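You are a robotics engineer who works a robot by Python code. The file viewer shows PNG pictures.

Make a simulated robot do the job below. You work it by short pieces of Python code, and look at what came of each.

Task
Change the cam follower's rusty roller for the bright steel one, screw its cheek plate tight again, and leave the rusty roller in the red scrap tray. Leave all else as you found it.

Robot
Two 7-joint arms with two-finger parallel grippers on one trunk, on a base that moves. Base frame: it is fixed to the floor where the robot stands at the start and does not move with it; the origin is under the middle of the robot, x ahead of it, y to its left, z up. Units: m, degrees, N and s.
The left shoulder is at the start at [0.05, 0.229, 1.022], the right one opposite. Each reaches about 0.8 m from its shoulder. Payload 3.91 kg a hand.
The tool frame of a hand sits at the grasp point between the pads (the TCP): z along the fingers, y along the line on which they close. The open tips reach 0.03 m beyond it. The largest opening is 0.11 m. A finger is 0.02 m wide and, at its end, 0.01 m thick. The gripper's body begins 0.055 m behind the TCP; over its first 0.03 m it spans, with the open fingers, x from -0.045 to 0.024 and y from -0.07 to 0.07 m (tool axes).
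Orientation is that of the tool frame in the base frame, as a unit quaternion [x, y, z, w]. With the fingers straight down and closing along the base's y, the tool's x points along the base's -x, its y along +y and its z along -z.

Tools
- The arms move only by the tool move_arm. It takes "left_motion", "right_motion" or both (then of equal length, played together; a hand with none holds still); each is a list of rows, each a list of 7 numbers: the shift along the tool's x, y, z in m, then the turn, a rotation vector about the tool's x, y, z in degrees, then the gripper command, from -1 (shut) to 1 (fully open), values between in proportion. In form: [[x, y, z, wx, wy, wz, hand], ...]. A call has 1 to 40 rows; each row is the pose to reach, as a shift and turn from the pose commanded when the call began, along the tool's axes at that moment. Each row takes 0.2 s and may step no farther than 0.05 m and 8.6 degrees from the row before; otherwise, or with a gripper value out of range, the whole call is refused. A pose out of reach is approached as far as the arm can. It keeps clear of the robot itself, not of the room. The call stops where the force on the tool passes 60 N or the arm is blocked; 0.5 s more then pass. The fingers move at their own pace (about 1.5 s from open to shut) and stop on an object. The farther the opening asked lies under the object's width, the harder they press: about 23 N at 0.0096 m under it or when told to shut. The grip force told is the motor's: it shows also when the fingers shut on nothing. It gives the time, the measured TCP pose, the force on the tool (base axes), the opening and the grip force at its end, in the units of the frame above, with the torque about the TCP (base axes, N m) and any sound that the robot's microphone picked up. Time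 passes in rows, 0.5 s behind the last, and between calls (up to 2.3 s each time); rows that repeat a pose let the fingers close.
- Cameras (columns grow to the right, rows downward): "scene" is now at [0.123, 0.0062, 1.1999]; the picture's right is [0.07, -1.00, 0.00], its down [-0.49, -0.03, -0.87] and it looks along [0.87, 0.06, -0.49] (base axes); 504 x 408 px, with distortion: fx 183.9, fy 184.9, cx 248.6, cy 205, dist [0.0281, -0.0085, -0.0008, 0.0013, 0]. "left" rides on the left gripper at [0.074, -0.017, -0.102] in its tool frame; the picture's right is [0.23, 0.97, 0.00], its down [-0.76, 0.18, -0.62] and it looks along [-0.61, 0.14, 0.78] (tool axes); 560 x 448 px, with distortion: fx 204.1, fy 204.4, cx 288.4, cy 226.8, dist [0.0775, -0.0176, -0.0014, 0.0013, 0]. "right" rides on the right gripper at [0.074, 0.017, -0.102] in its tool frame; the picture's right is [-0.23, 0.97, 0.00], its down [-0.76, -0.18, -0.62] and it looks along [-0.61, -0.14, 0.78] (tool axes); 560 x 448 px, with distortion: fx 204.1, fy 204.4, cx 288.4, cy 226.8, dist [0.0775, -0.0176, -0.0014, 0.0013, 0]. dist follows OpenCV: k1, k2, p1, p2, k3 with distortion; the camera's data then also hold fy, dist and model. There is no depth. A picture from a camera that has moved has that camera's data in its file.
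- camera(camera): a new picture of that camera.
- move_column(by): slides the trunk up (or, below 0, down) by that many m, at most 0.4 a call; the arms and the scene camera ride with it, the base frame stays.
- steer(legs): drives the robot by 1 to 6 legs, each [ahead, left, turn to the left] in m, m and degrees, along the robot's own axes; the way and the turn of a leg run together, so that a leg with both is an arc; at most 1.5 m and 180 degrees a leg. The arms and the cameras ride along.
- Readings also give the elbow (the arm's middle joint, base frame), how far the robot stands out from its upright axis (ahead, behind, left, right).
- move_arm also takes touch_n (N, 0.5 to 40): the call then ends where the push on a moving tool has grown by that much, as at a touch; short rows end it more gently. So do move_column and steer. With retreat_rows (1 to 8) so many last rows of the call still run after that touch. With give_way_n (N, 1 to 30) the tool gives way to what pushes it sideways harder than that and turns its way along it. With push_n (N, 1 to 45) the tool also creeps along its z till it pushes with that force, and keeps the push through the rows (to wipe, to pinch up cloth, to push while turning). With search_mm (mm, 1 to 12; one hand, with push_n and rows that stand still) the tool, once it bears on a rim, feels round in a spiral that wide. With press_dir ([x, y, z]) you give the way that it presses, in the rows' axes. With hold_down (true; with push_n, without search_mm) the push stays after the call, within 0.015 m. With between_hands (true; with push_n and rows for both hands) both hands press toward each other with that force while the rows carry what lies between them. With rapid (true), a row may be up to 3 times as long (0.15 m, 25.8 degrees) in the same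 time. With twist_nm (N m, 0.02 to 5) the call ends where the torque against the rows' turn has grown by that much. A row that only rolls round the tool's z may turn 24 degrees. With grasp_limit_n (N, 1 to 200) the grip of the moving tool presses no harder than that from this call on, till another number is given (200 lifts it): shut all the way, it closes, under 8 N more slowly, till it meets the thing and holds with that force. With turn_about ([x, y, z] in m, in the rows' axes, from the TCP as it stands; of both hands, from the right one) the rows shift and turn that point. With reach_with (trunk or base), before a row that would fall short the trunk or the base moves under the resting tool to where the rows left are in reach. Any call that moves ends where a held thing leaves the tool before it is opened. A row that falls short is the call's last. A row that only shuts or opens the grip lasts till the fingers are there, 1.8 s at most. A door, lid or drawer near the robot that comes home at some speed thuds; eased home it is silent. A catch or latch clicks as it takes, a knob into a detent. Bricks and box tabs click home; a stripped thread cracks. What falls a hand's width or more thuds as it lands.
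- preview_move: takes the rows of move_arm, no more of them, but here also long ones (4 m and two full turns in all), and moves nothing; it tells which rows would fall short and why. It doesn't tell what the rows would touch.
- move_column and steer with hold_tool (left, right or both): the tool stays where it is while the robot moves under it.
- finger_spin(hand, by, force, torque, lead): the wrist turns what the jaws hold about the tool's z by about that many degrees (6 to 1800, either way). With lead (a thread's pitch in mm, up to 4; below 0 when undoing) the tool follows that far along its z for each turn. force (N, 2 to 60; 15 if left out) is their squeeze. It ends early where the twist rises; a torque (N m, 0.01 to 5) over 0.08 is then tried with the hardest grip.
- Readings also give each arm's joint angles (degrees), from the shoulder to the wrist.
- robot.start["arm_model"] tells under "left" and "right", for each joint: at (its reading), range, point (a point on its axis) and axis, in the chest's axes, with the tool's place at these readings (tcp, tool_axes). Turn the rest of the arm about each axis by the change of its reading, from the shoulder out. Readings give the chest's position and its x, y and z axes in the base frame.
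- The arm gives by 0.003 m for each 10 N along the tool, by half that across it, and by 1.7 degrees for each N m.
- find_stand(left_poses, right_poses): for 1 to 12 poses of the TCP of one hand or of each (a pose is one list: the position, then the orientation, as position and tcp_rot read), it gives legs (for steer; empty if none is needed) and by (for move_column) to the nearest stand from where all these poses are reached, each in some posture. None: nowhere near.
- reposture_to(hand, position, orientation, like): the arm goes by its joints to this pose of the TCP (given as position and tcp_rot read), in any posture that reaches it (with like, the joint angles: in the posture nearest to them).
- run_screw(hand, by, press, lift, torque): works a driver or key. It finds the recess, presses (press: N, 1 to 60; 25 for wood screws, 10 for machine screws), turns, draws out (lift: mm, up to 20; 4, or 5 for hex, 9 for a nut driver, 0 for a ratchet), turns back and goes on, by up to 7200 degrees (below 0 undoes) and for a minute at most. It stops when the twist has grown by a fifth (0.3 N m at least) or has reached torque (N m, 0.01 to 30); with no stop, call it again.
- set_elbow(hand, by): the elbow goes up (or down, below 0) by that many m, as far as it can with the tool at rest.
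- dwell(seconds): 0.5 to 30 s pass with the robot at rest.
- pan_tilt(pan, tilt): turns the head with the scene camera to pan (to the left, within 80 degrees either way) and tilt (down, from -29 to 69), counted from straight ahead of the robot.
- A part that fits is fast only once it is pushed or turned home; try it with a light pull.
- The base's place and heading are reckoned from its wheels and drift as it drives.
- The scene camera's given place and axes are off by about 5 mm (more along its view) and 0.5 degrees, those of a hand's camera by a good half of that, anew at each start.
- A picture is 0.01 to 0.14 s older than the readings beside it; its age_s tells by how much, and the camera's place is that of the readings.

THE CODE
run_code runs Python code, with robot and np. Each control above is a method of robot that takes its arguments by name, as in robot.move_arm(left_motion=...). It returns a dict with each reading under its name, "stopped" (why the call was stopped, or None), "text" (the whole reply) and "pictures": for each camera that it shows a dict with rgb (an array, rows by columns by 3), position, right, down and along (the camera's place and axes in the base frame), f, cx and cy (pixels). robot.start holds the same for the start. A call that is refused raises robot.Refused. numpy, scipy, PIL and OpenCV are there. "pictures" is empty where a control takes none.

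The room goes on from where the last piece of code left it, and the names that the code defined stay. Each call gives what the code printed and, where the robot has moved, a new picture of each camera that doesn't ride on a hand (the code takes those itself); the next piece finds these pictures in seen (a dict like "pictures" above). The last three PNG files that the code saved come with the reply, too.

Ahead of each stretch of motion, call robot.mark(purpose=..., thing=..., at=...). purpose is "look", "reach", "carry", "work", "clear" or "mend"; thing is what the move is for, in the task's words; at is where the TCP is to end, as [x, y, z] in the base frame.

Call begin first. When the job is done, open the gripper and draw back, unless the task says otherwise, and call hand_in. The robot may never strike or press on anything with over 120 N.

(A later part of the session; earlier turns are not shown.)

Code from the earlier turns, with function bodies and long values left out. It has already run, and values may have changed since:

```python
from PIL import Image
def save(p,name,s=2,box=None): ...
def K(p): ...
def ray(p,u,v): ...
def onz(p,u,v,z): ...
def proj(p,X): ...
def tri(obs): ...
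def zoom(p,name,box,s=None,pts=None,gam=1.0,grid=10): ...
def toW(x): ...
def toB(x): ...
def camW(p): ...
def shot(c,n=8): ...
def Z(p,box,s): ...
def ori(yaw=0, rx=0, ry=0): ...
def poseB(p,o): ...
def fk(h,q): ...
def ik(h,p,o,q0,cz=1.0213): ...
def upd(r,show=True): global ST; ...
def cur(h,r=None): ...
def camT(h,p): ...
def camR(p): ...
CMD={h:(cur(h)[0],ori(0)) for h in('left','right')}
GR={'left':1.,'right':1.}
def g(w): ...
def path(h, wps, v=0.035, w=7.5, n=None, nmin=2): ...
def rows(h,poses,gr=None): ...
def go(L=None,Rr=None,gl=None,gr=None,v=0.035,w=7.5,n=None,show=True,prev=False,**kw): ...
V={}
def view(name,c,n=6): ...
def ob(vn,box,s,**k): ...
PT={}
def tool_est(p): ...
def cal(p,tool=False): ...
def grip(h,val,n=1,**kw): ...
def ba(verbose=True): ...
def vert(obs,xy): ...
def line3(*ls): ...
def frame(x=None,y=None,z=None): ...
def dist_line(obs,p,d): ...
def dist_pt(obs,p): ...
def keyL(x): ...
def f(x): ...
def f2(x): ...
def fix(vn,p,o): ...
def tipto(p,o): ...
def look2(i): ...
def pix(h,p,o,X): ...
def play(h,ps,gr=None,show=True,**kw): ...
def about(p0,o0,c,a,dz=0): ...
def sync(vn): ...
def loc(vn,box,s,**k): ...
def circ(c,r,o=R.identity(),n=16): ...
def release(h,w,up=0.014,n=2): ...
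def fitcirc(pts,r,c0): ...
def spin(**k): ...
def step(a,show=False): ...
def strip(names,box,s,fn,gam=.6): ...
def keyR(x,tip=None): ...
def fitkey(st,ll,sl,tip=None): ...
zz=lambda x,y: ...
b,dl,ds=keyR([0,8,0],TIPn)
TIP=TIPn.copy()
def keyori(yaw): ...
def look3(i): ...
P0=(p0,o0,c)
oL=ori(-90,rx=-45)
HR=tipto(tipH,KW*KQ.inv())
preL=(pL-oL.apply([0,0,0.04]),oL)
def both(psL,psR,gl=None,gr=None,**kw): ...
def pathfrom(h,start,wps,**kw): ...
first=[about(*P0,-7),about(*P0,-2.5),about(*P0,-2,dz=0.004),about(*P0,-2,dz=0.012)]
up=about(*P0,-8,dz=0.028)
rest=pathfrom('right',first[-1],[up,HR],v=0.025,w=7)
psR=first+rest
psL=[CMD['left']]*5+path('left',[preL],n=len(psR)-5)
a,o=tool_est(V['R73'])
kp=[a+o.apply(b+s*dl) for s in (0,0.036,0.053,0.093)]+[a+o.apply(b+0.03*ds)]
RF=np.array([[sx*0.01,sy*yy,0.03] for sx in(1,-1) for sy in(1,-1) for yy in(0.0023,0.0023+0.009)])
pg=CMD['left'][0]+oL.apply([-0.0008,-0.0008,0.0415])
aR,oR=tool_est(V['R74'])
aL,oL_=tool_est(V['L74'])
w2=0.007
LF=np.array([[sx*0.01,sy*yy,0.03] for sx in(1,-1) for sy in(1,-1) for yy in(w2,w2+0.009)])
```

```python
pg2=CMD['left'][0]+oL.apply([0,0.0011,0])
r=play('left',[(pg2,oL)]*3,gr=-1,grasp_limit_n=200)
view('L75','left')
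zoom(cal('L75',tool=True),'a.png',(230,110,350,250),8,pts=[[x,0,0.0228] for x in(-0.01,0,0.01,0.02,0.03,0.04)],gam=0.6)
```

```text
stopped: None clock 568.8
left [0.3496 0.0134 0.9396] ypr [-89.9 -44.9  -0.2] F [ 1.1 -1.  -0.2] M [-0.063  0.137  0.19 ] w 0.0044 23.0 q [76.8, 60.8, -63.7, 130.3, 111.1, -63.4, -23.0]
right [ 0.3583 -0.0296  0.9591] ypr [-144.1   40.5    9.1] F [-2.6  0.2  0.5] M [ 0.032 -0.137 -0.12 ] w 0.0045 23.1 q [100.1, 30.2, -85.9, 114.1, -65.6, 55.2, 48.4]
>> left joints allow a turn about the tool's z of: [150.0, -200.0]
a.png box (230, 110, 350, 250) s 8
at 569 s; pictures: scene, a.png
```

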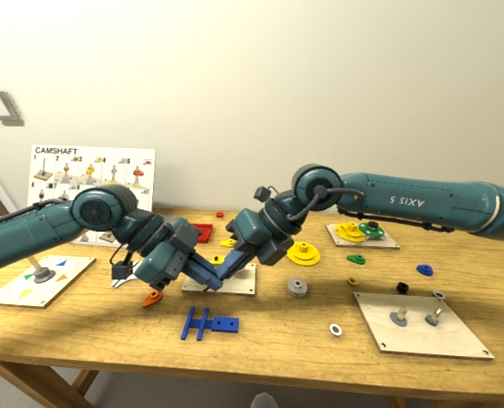

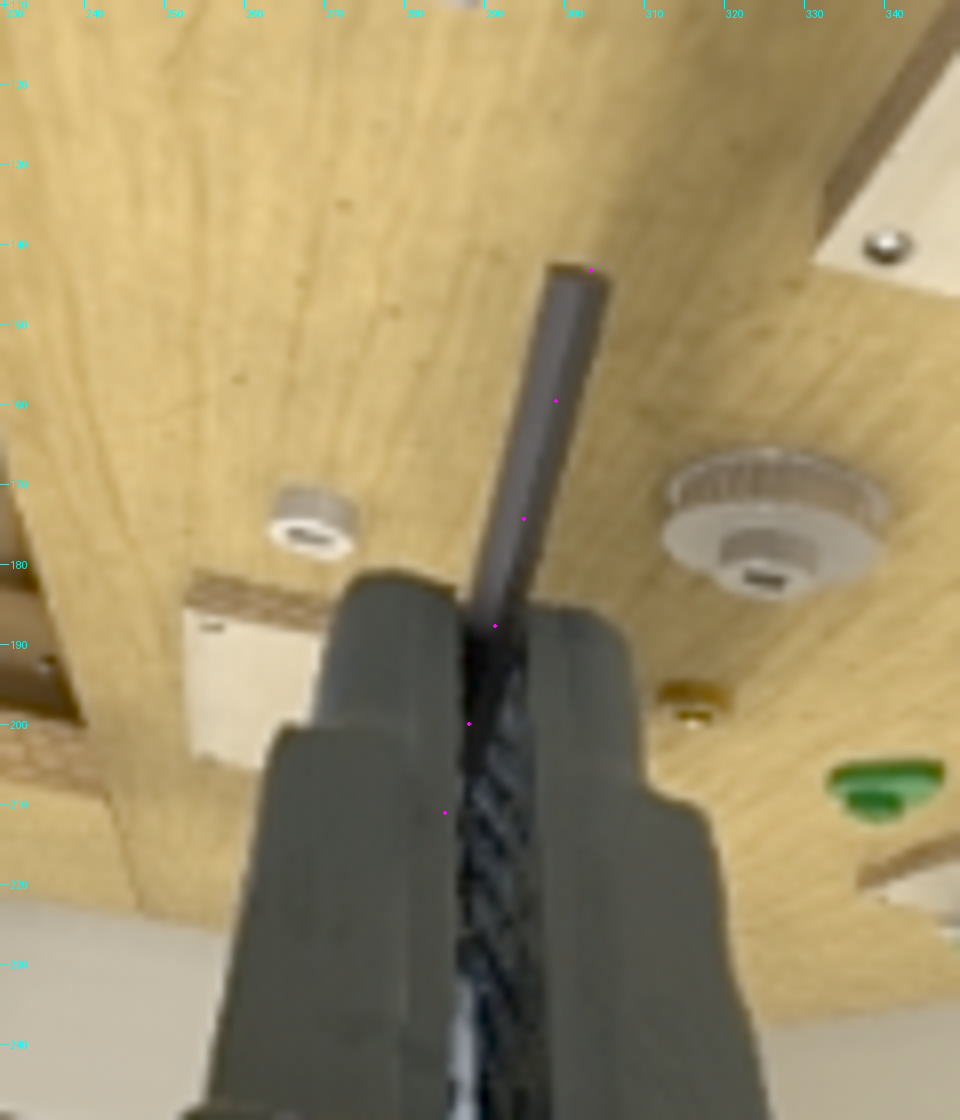

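```python
pR,oRr=CMD['right']
endR=(np.array([0.375,-0.14,1.015]),oRr)
robot.mark(purpose='clear',thing='hex key',at=list(toB(endR[0])))
ps=[CMD['right']]*2+path('right',[(pR-oRr.apply([0,0,0.06]),oRr),endR],v=0.025)
r=play('right',ps,gr=g(0.028))
view('L76','left');view('R76','right');view('S76','scene');V['S76']['fit']=V['S6']['fit']
KL=np.array([[0.04,0,0.0228],[-0.052,0,0.0228],[-0.052,0.866*0.032,0.0228-0.016]])
aL,oL_=tool_est(V['L76'])
zoom(cal('R76'),'b.png',(170,70,350,230),6,pts=aL+oL_.apply(KL),gam=0.6)
zoom(cal('S76'),'c.png',(160,230,280,340),9,pts=aL+oL_.apply(KL),gam=0.7,grid=20)
```

```text
stopped: None clock 571.4
left [0.3492 0.0136 0.9395] ypr [-90.1 -44.8  -0.2] F [0.4 0.3 0.3] M [-0.022  0.004  0.01 ] w 0.0047 23.3 q [76.8, 60.8, -63.7, 130.3, 111.2, -63.5, -23.3]
right [ 0.3736 -0.1404  1.0147] ypr [-144.1   40.6    8.9] F [-0.1  0.2 -0.4] M [ 0.019  0.006 -0.01 ] w 0.0276 0.0 q [101.0, 47.7, -77.0, 114.1, -53.0, 70.1, 35.9]
>> right joints allow a turn about the tool's z of: [180.0, -220.0]
b.png box (170, 70, 350, 230) s 6
c.png box (160, 230, 280, 340) s 9
at 571 s; pictures: scene, b.png, c.png
```

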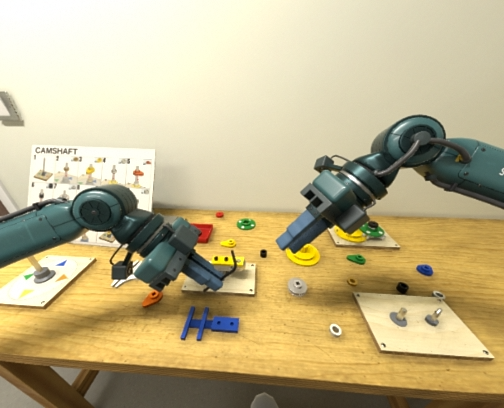

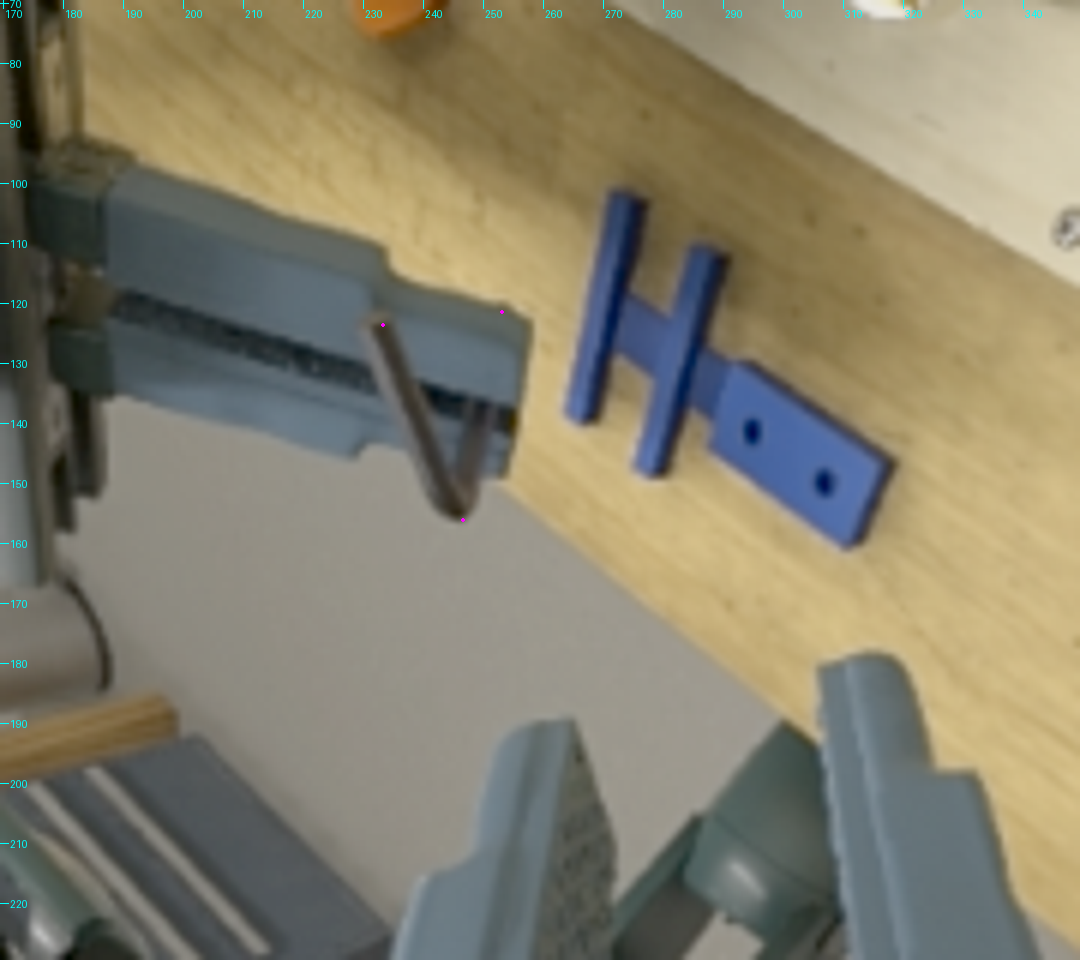

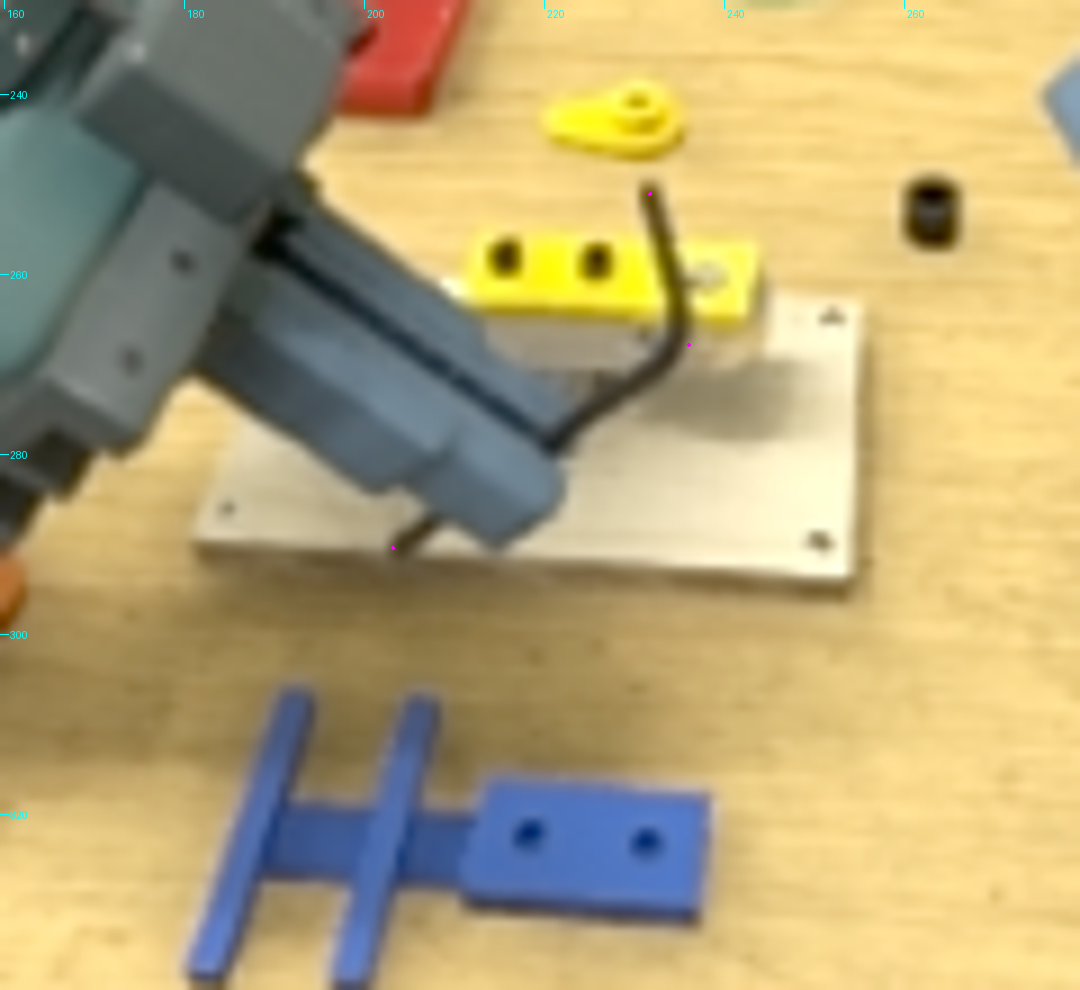

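```python
oP=ori(-90,ry=15)
pP=np.array([0.308,0.0453,0.8316])-oP.apply([0,0,0.0228]);print(pP)
go(L=[(pP+[0,0,0.05],ori(-90,rx=-5,ry=13)),(pP+[0,0,0.014],oP)],prev=True)
robot.mark(purpose='carry',thing='hex key to its rest',at=list(toB(pP)))
r=go(L=[(pP+[0,0,0.045],ori(-90,rx=-5,ry=13)),(pP+[0,0,0.014],oP)],v=0.015,w=7)
view('L77','left');view('R77','right');view('S77','scene');V['S77']['fit']=V['S6']['fit']
aL,oL_=tool_est(V['L77']);print(aL)
RAIL=np.array([[x,y,0.8288] for x in(0.3005,0.36) for y in(0.0263,0.0343,0.0563,0.0643)])
w2=0.0024
LF=np.array([[sx*0.01,sy*yy,0.03] for sx in(1,-1) for sy in(1,-1) for yy in(w2,w2+0.009)])
pts=np.r_[aL+oL_.apply(KL),RAIL,[PT['h1b'],PT['h2b']],aL+oL_.apply(LF)]
zoom(cal('L77'),'a.png',(230,110,400,270),6,pts=pts,gam=0.6)
zoom(cal('R77'),'b.png',(230,80,330,170),10,pts=pts,gam=0.6)
zoom(cal('S77'),'c.png',(165,280,245,350),13,pts=pts,gam=0.7,grid=20)
```

```text
[0.3139 0.0453 0.8536]
every row is in reach
stopped: None clock 573.8
left [0.3155 0.0454 0.8675] ypr [-90.    0.4  14.7] F [ 0.   0.2 -0.3] M [0.013 0.025 0.   ] w 0.0047 23.6 q [87.5, 41.4, -81.6, 124.4, 106.9, -98.5, -5.1]
right [ 0.3737 -0.1399  1.0146] ypr [-143.9   40.4    9. ] F [-0.3  0.6  0.5] M [ 0.035 -0.01   0.02 ] w 0.0276 0.0 q [101.8, 47.7, -78.1, 114.1, -52.5, 69.7, 35.6]
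>> left joints allow a turn about the tool's z of: [170.0, -180.0]
[0.3147 0.0462 0.867 ]
a.png box (230, 110, 400, 270) s 6
b.png box (230, 80, 330, 170) s 10
c.png box (165, 280, 245, 350) s 13
at 574 s; pictures: scene, a.png, b.png, c.png
```

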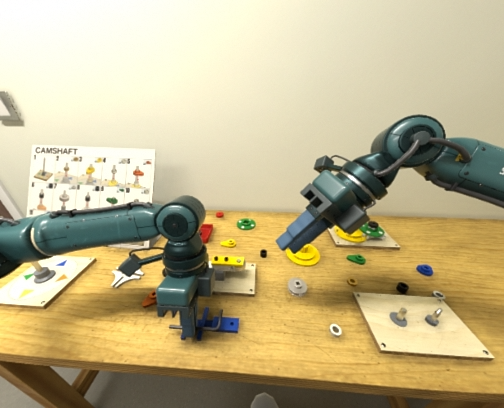

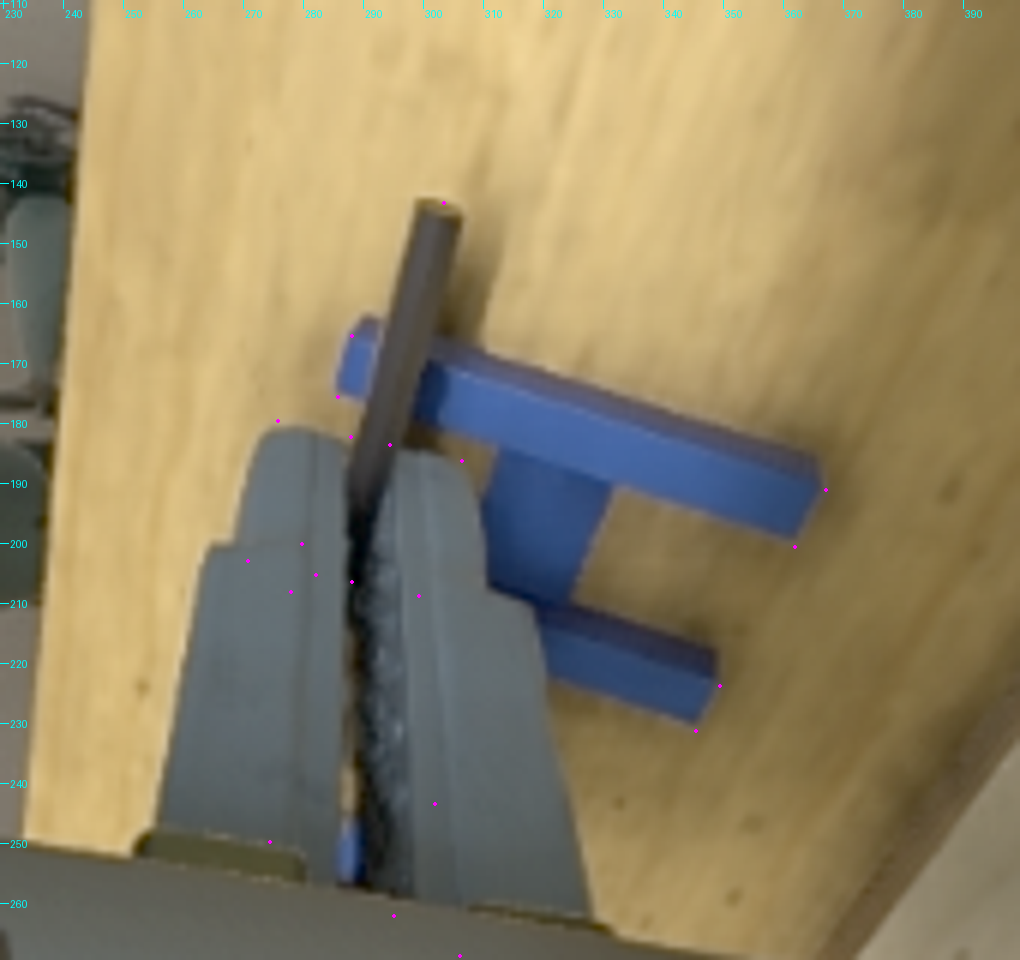

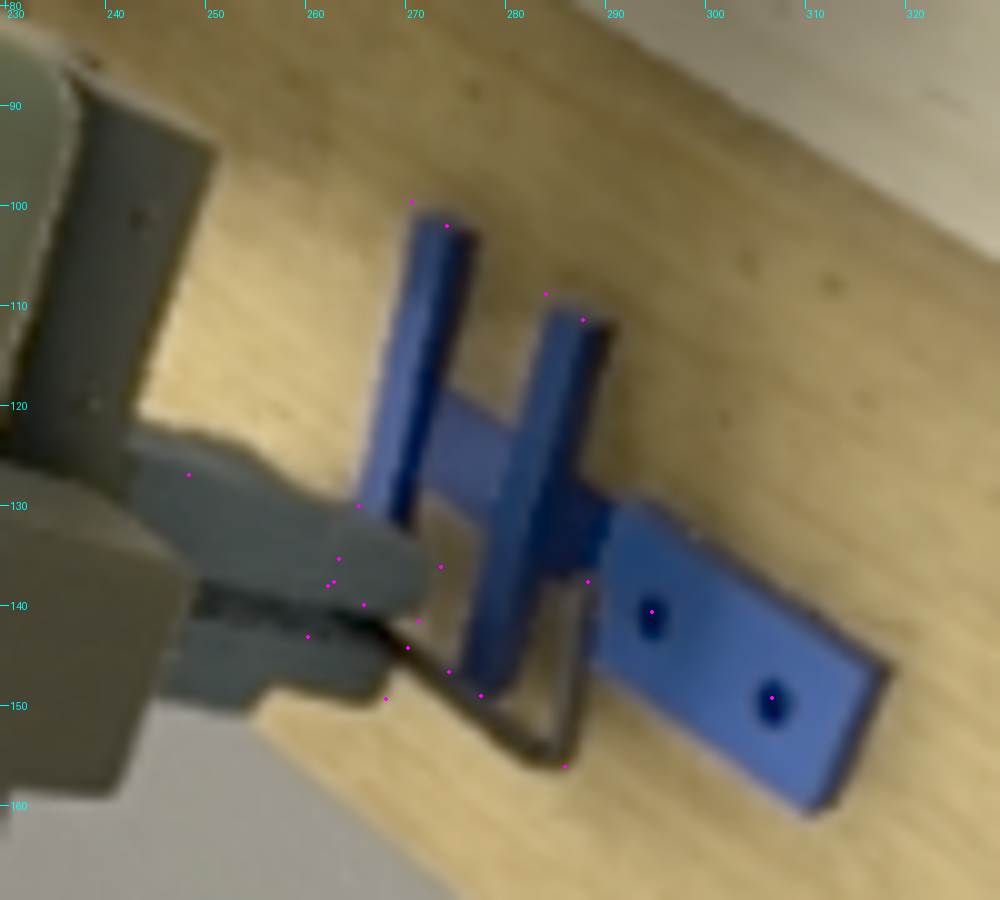

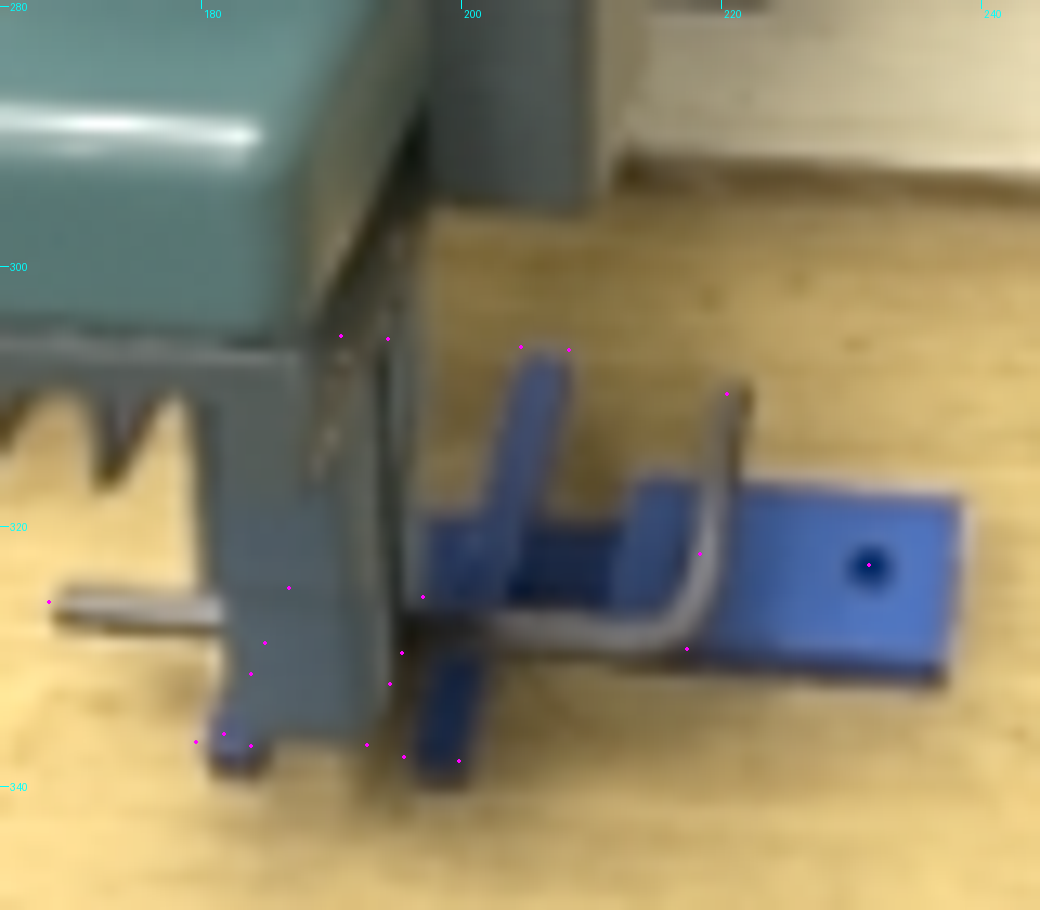

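```python
r=play('left',[(pP+[0,-0.0003,dz],oP) for dz in (0.010,0.0065,0.004,0.002,0.0008,-0.0002)],touch_n=2.5)
view('L78','left');view('R78','right');view('S78','scene');V['S78']['fit']=V['S6']['fit']
aL,oL_=tool_est(V['L78']);print(aL,aL+oL_.apply(KL))
pts=np.r_[aL+oL_.apply(KL),RAIL,[PT['h1b'],PT['h2b']]]
zoom(cal('L78'),'a.png',(230,110,400,270),6,pts=pts,gam=0.6)
zoom(cal('R78'),'b.png',(230,80,330,170),10,pts=pts,gam=0.6)
zoom(cal('S78'),'c.png',(165,280,245,350),13,pts=pts,gam=0.7,grid=20)
```

```text
stopped: None clock 575.3
left [0.3154 0.0451 0.8543] ypr [-90.1   0.3  14.7] F [-0.4 -0.   1. ] M [0. 0. 0.] w 0.0047 23.1 q [86.0, 41.6, -82.6, 124.7, 104.7, -97.4, -5.4]
right [ 0.3737 -0.14    1.0146] ypr [-143.9   40.4    9. ] F [ 0.6  0.2 -0.4] M [-0.007 -0.013  0.   ] w 0.0276 0.0 q [101.8, 47.7, -78.1, 114.1, -52.5, 69.7, 35.6]
>> left joints allow a turn about the tool's z of: [170.0, -180.0]
[0.3148 0.0453 0.8536] [[ 0.3092  0.0854  0.8317]
 [ 0.309  -0.0066  0.8313]
 [ 0.3398 -0.0067  0.8398]]
a.png box (230, 110, 400, 270) s 6
b.png box (230, 80, 330, 170) s 10
c.png box (165, 280, 245, 350) s 13
at 575 s; pictures: scene, a.png, b.png, c.png
```

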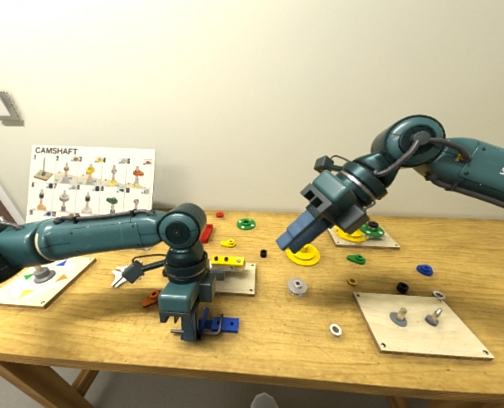

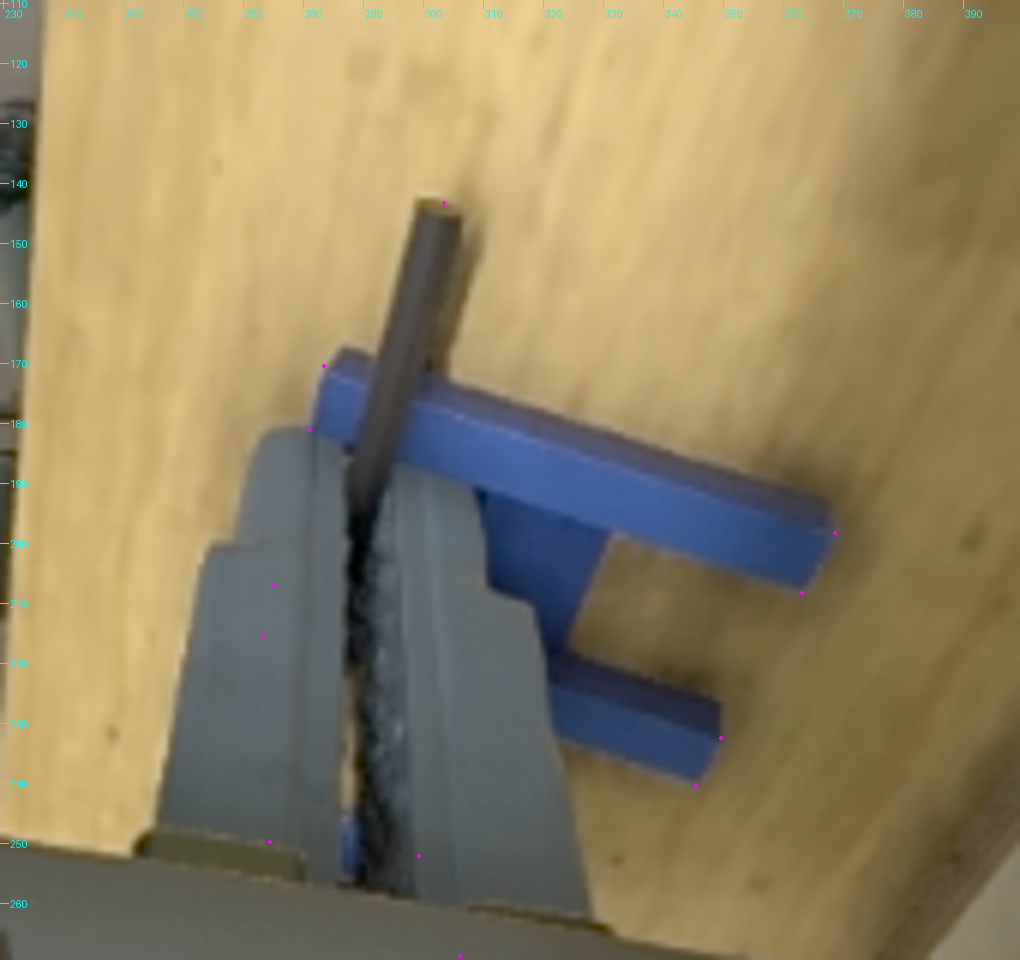

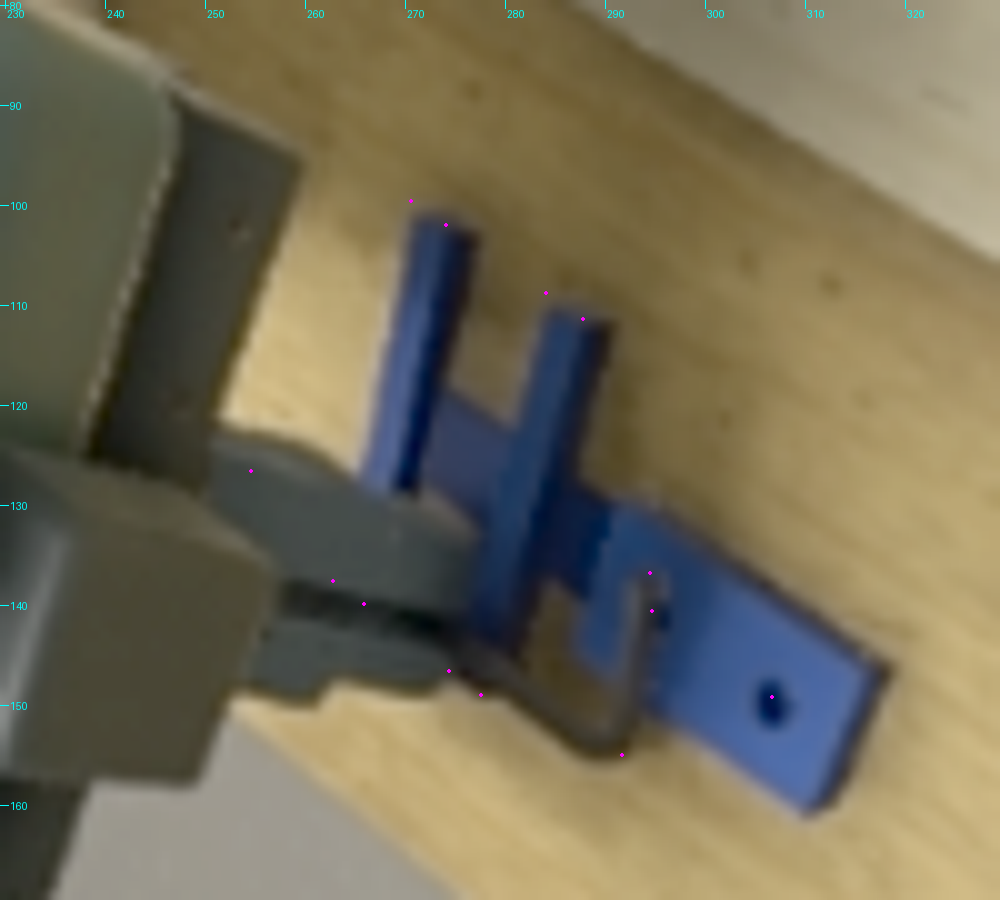

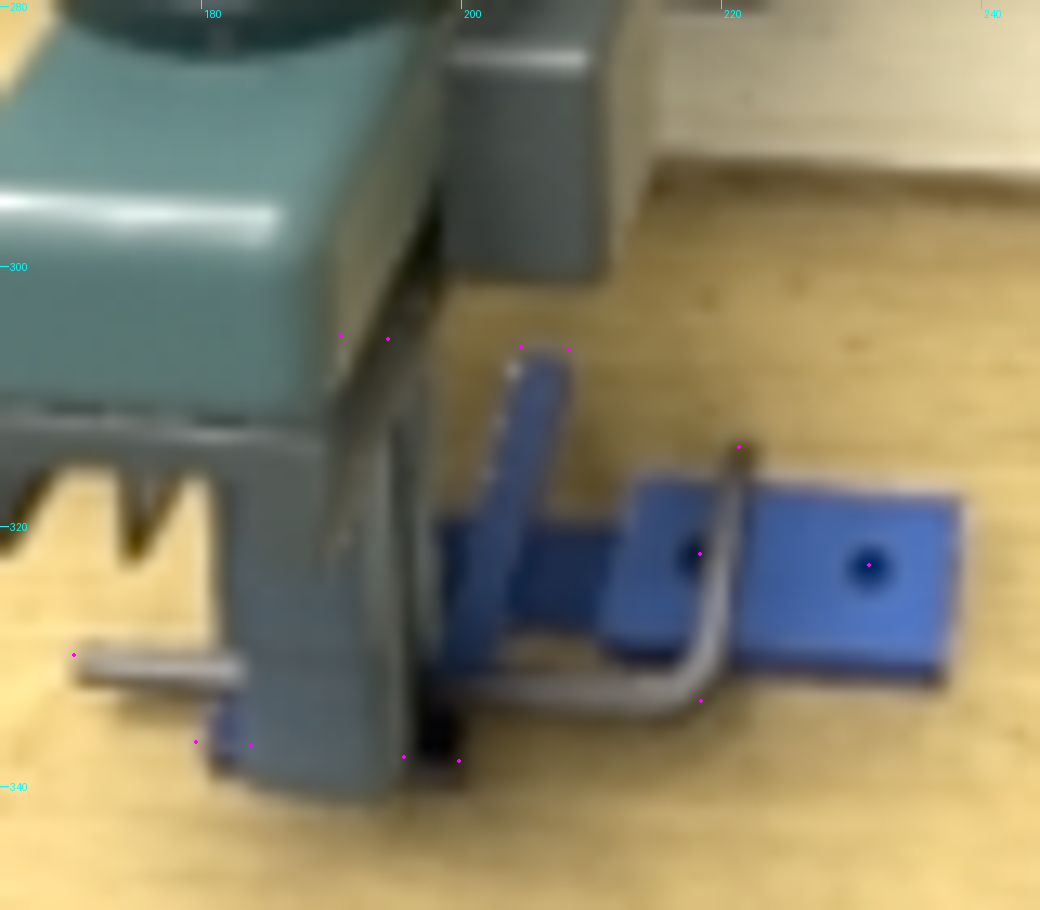

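```python
p1=CMD['left'][0]
endL=(np.array([0.34,0.13,0.99]),ori(-90,rx=-20))
robot.mark(purpose='clear',thing='hex key on its rest',at=list(toB(endL[0])))
r=grip('left',g(0.0125))
if r['left_gripper_width']>0.009 and not r['stopped']:
    ps=[(p1-oP.apply([0,0,d]),oP) for d in (0.004,0.011,0.022)]
    ps+=pathfrom('left',ps[-1],[(p1-oP.apply([0,0,0.05]),oP),endL],v=0.025,w=6)
    r=play('left',ps,gr=[g(0.0125)]*4+[g(0.05)]*(len(ps)-4))
view('L79','left');view('R79','right');view('S79','scene');V['S79']['fit']=V['S6']['fit']
zoom(cal('L79'),'a.png',(0,0,560,448),2,gam=0.8,grid=50)
zoom(cal('R79'),'b.png',(0,0,560,448),2,gam=0.8,grid=50)
zoom(cal('S79'),'c.png',(140,200,320,350),7,pts=[PT['klong'],PT['kshort']],gam=0.9,grid=20)
```

```text
stopped: None clock 575.9
left [0.3139 0.0451 0.8523] ypr [-90.    0.3  14.8] F [-3.8  0.7  1.4] M [0.018 0.079 0.05 ] w 0.0118 0.2 q [85.9, 41.5, -82.7, 124.8, 104.8, -97.4, -5.3]
right [ 0.3746 -0.1407  1.0147] ypr [-144.    40.5    8.9] F [ 0.  -0.1  0.3] M [ 0.    0.   -0.02] w 0.0276 0.1 q [101.8, 47.7, -78.1, 113.9, -52.5, 69.7, 35.5]
>> left joints allow a turn about the tool's z of: [170.0, -180.0]
stopped: None clock 578.5
left [0.3413 0.1324 0.9899] ypr [-90.4 -20.   -0.5] F [ 0.5 -0.3  1.1] M [ 0.018 -0.026  0.   ] w 0.0505 0.0 q [94.2, 67.5, -63.2, 124.8, 118.9, -95.7, -26.2]
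right [ 0.3748 -0.1406  1.0146] ypr [-143.9   40.4    9. ] F [-0.9  0.5 -0.2] M [ 0.013 -0.007  0.   ] w 0.0276 0.0 q [101.7, 47.7, -78.2, 114.0, -52.6, 69.6, 35.4]
>> left joints allow a turn about the tool's z of: [150.0, -200.0]
a.png box (0, 0, 560, 448) s 2
b.png box (0, 0, 560, 448) s 2
c.png box (140, 200, 320, 350) s 7
at 579 s; pictures: scene, a.png, b.png, c.png
```

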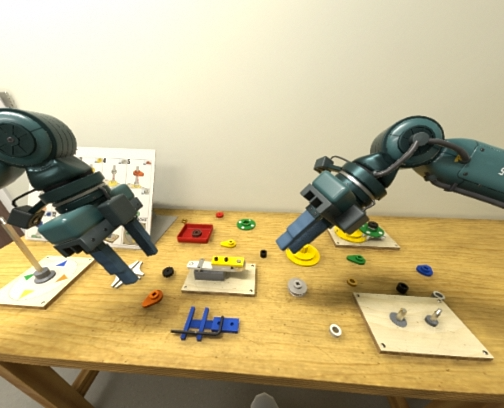

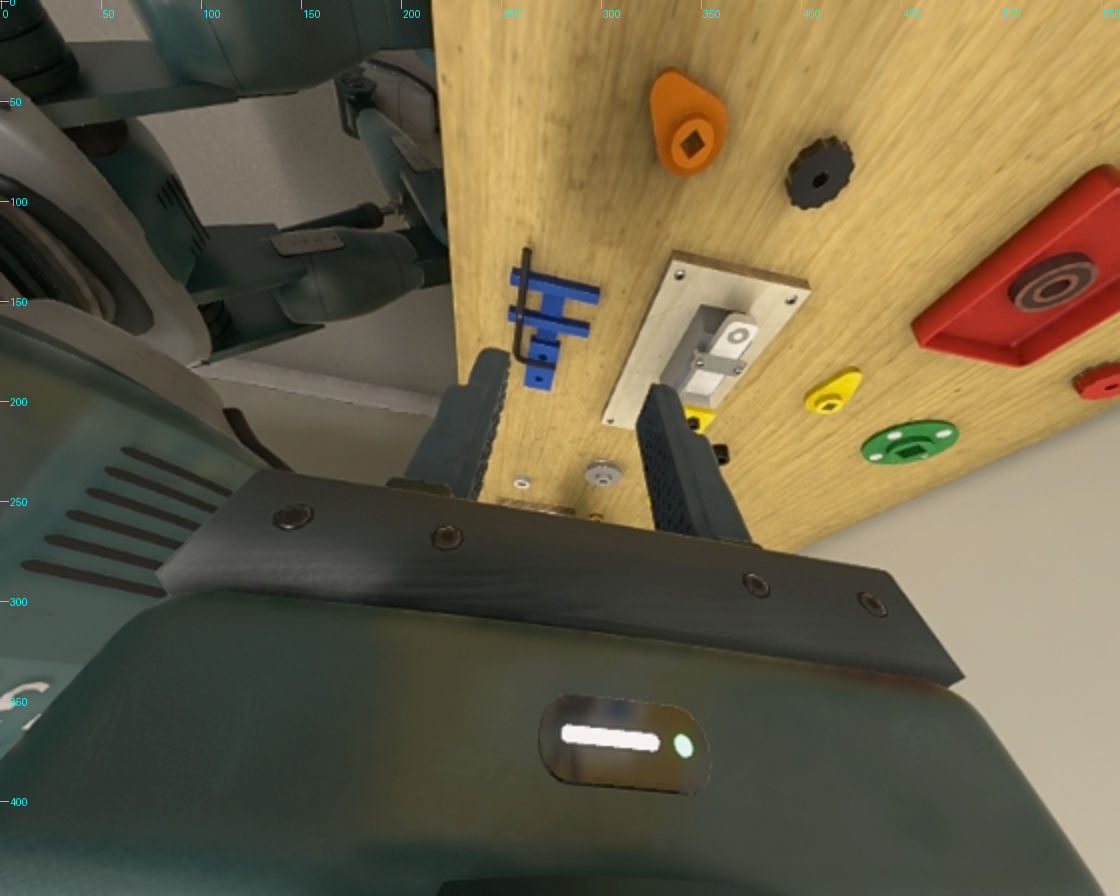

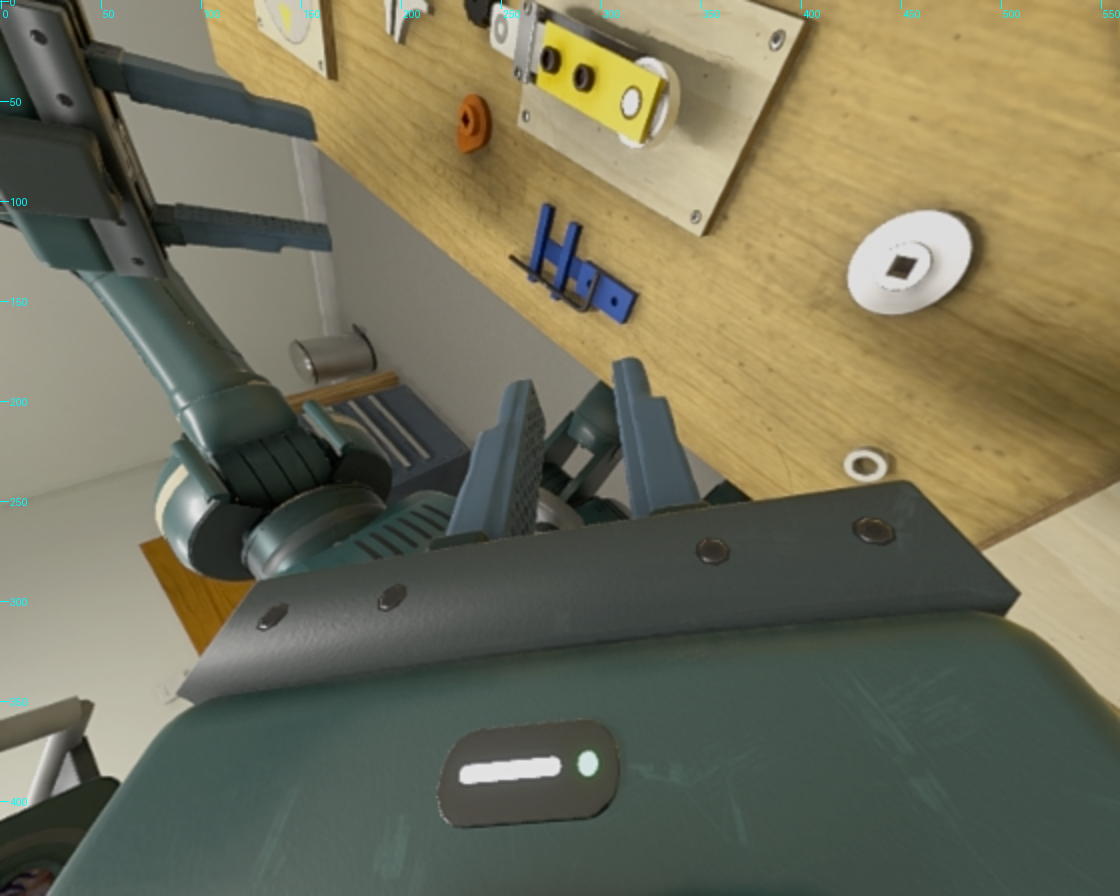

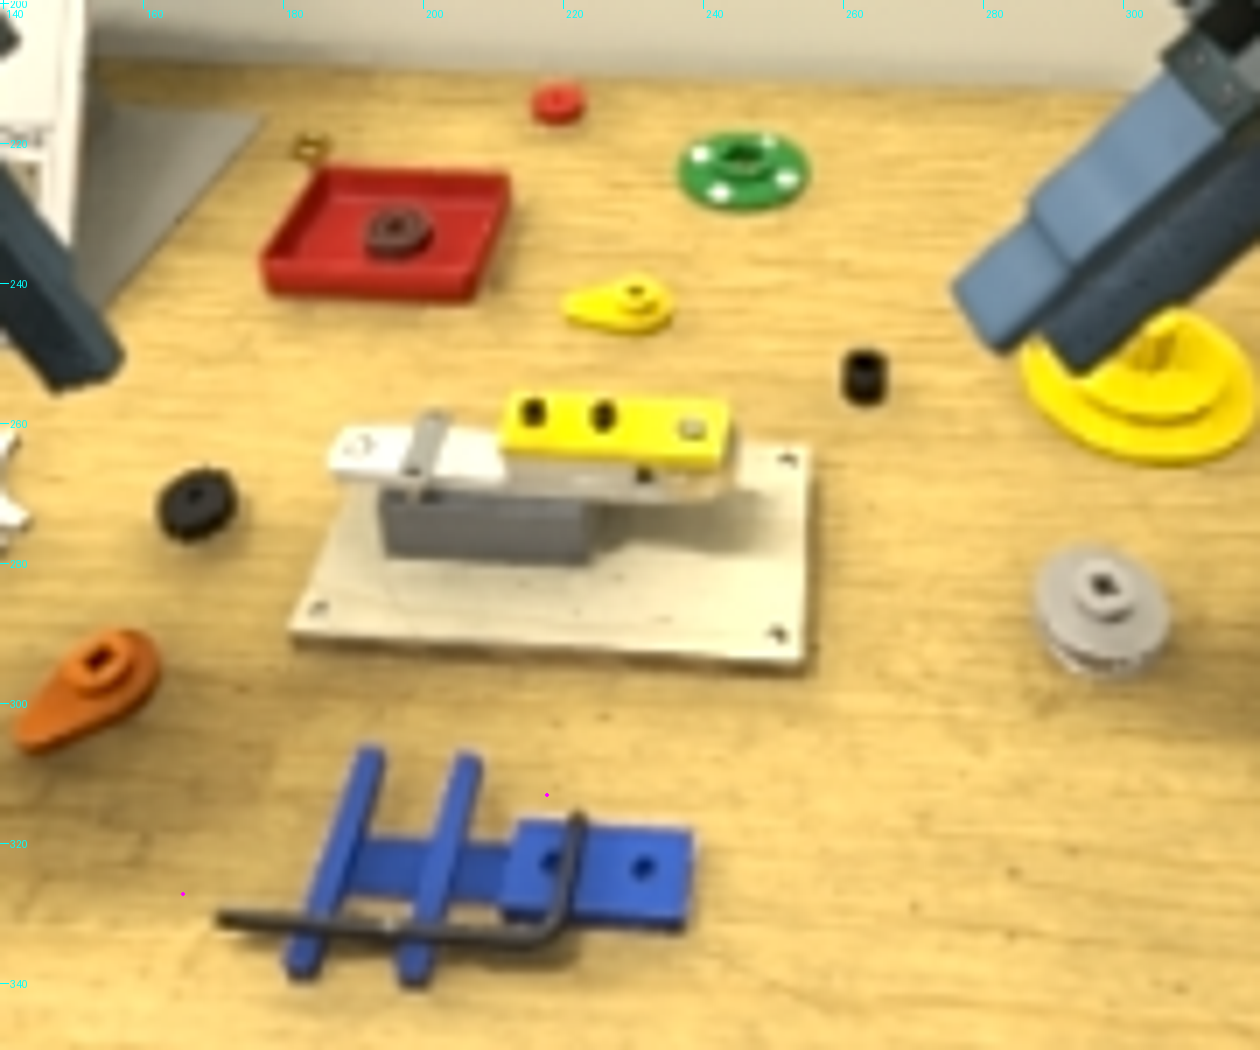

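```python
print([k for k in V if k.startswith('S')][:8])
im=Image.new('RGB',(504*3,190*3*2))
for i,k in enumerate(['S2','S79']):
    im.paste(Image.fromarray(np.asarray(V[k]['rgb']).astype(np.uint8)).crop((0,190,504,380)).resize((504*3,190*3),Image.BICUBIC),(0,i*570))
im.save('a.png')
zoom(cal('R79'),'b.png',(235,0,365,90),9,gam=1.0)
Image.fromarray(robot.start['pictures']['scene']['rgb']).resize((1008,816),Image.BICUBIC).save('c.png')
```

```text
['S2', 'S6', 'S10', 'S14', 'S65', 'S66', 'S67', 'S68']
b.png box (235, 0, 365, 90) s 9
at 579 s; pictures: a.png, b.png, c.png
```

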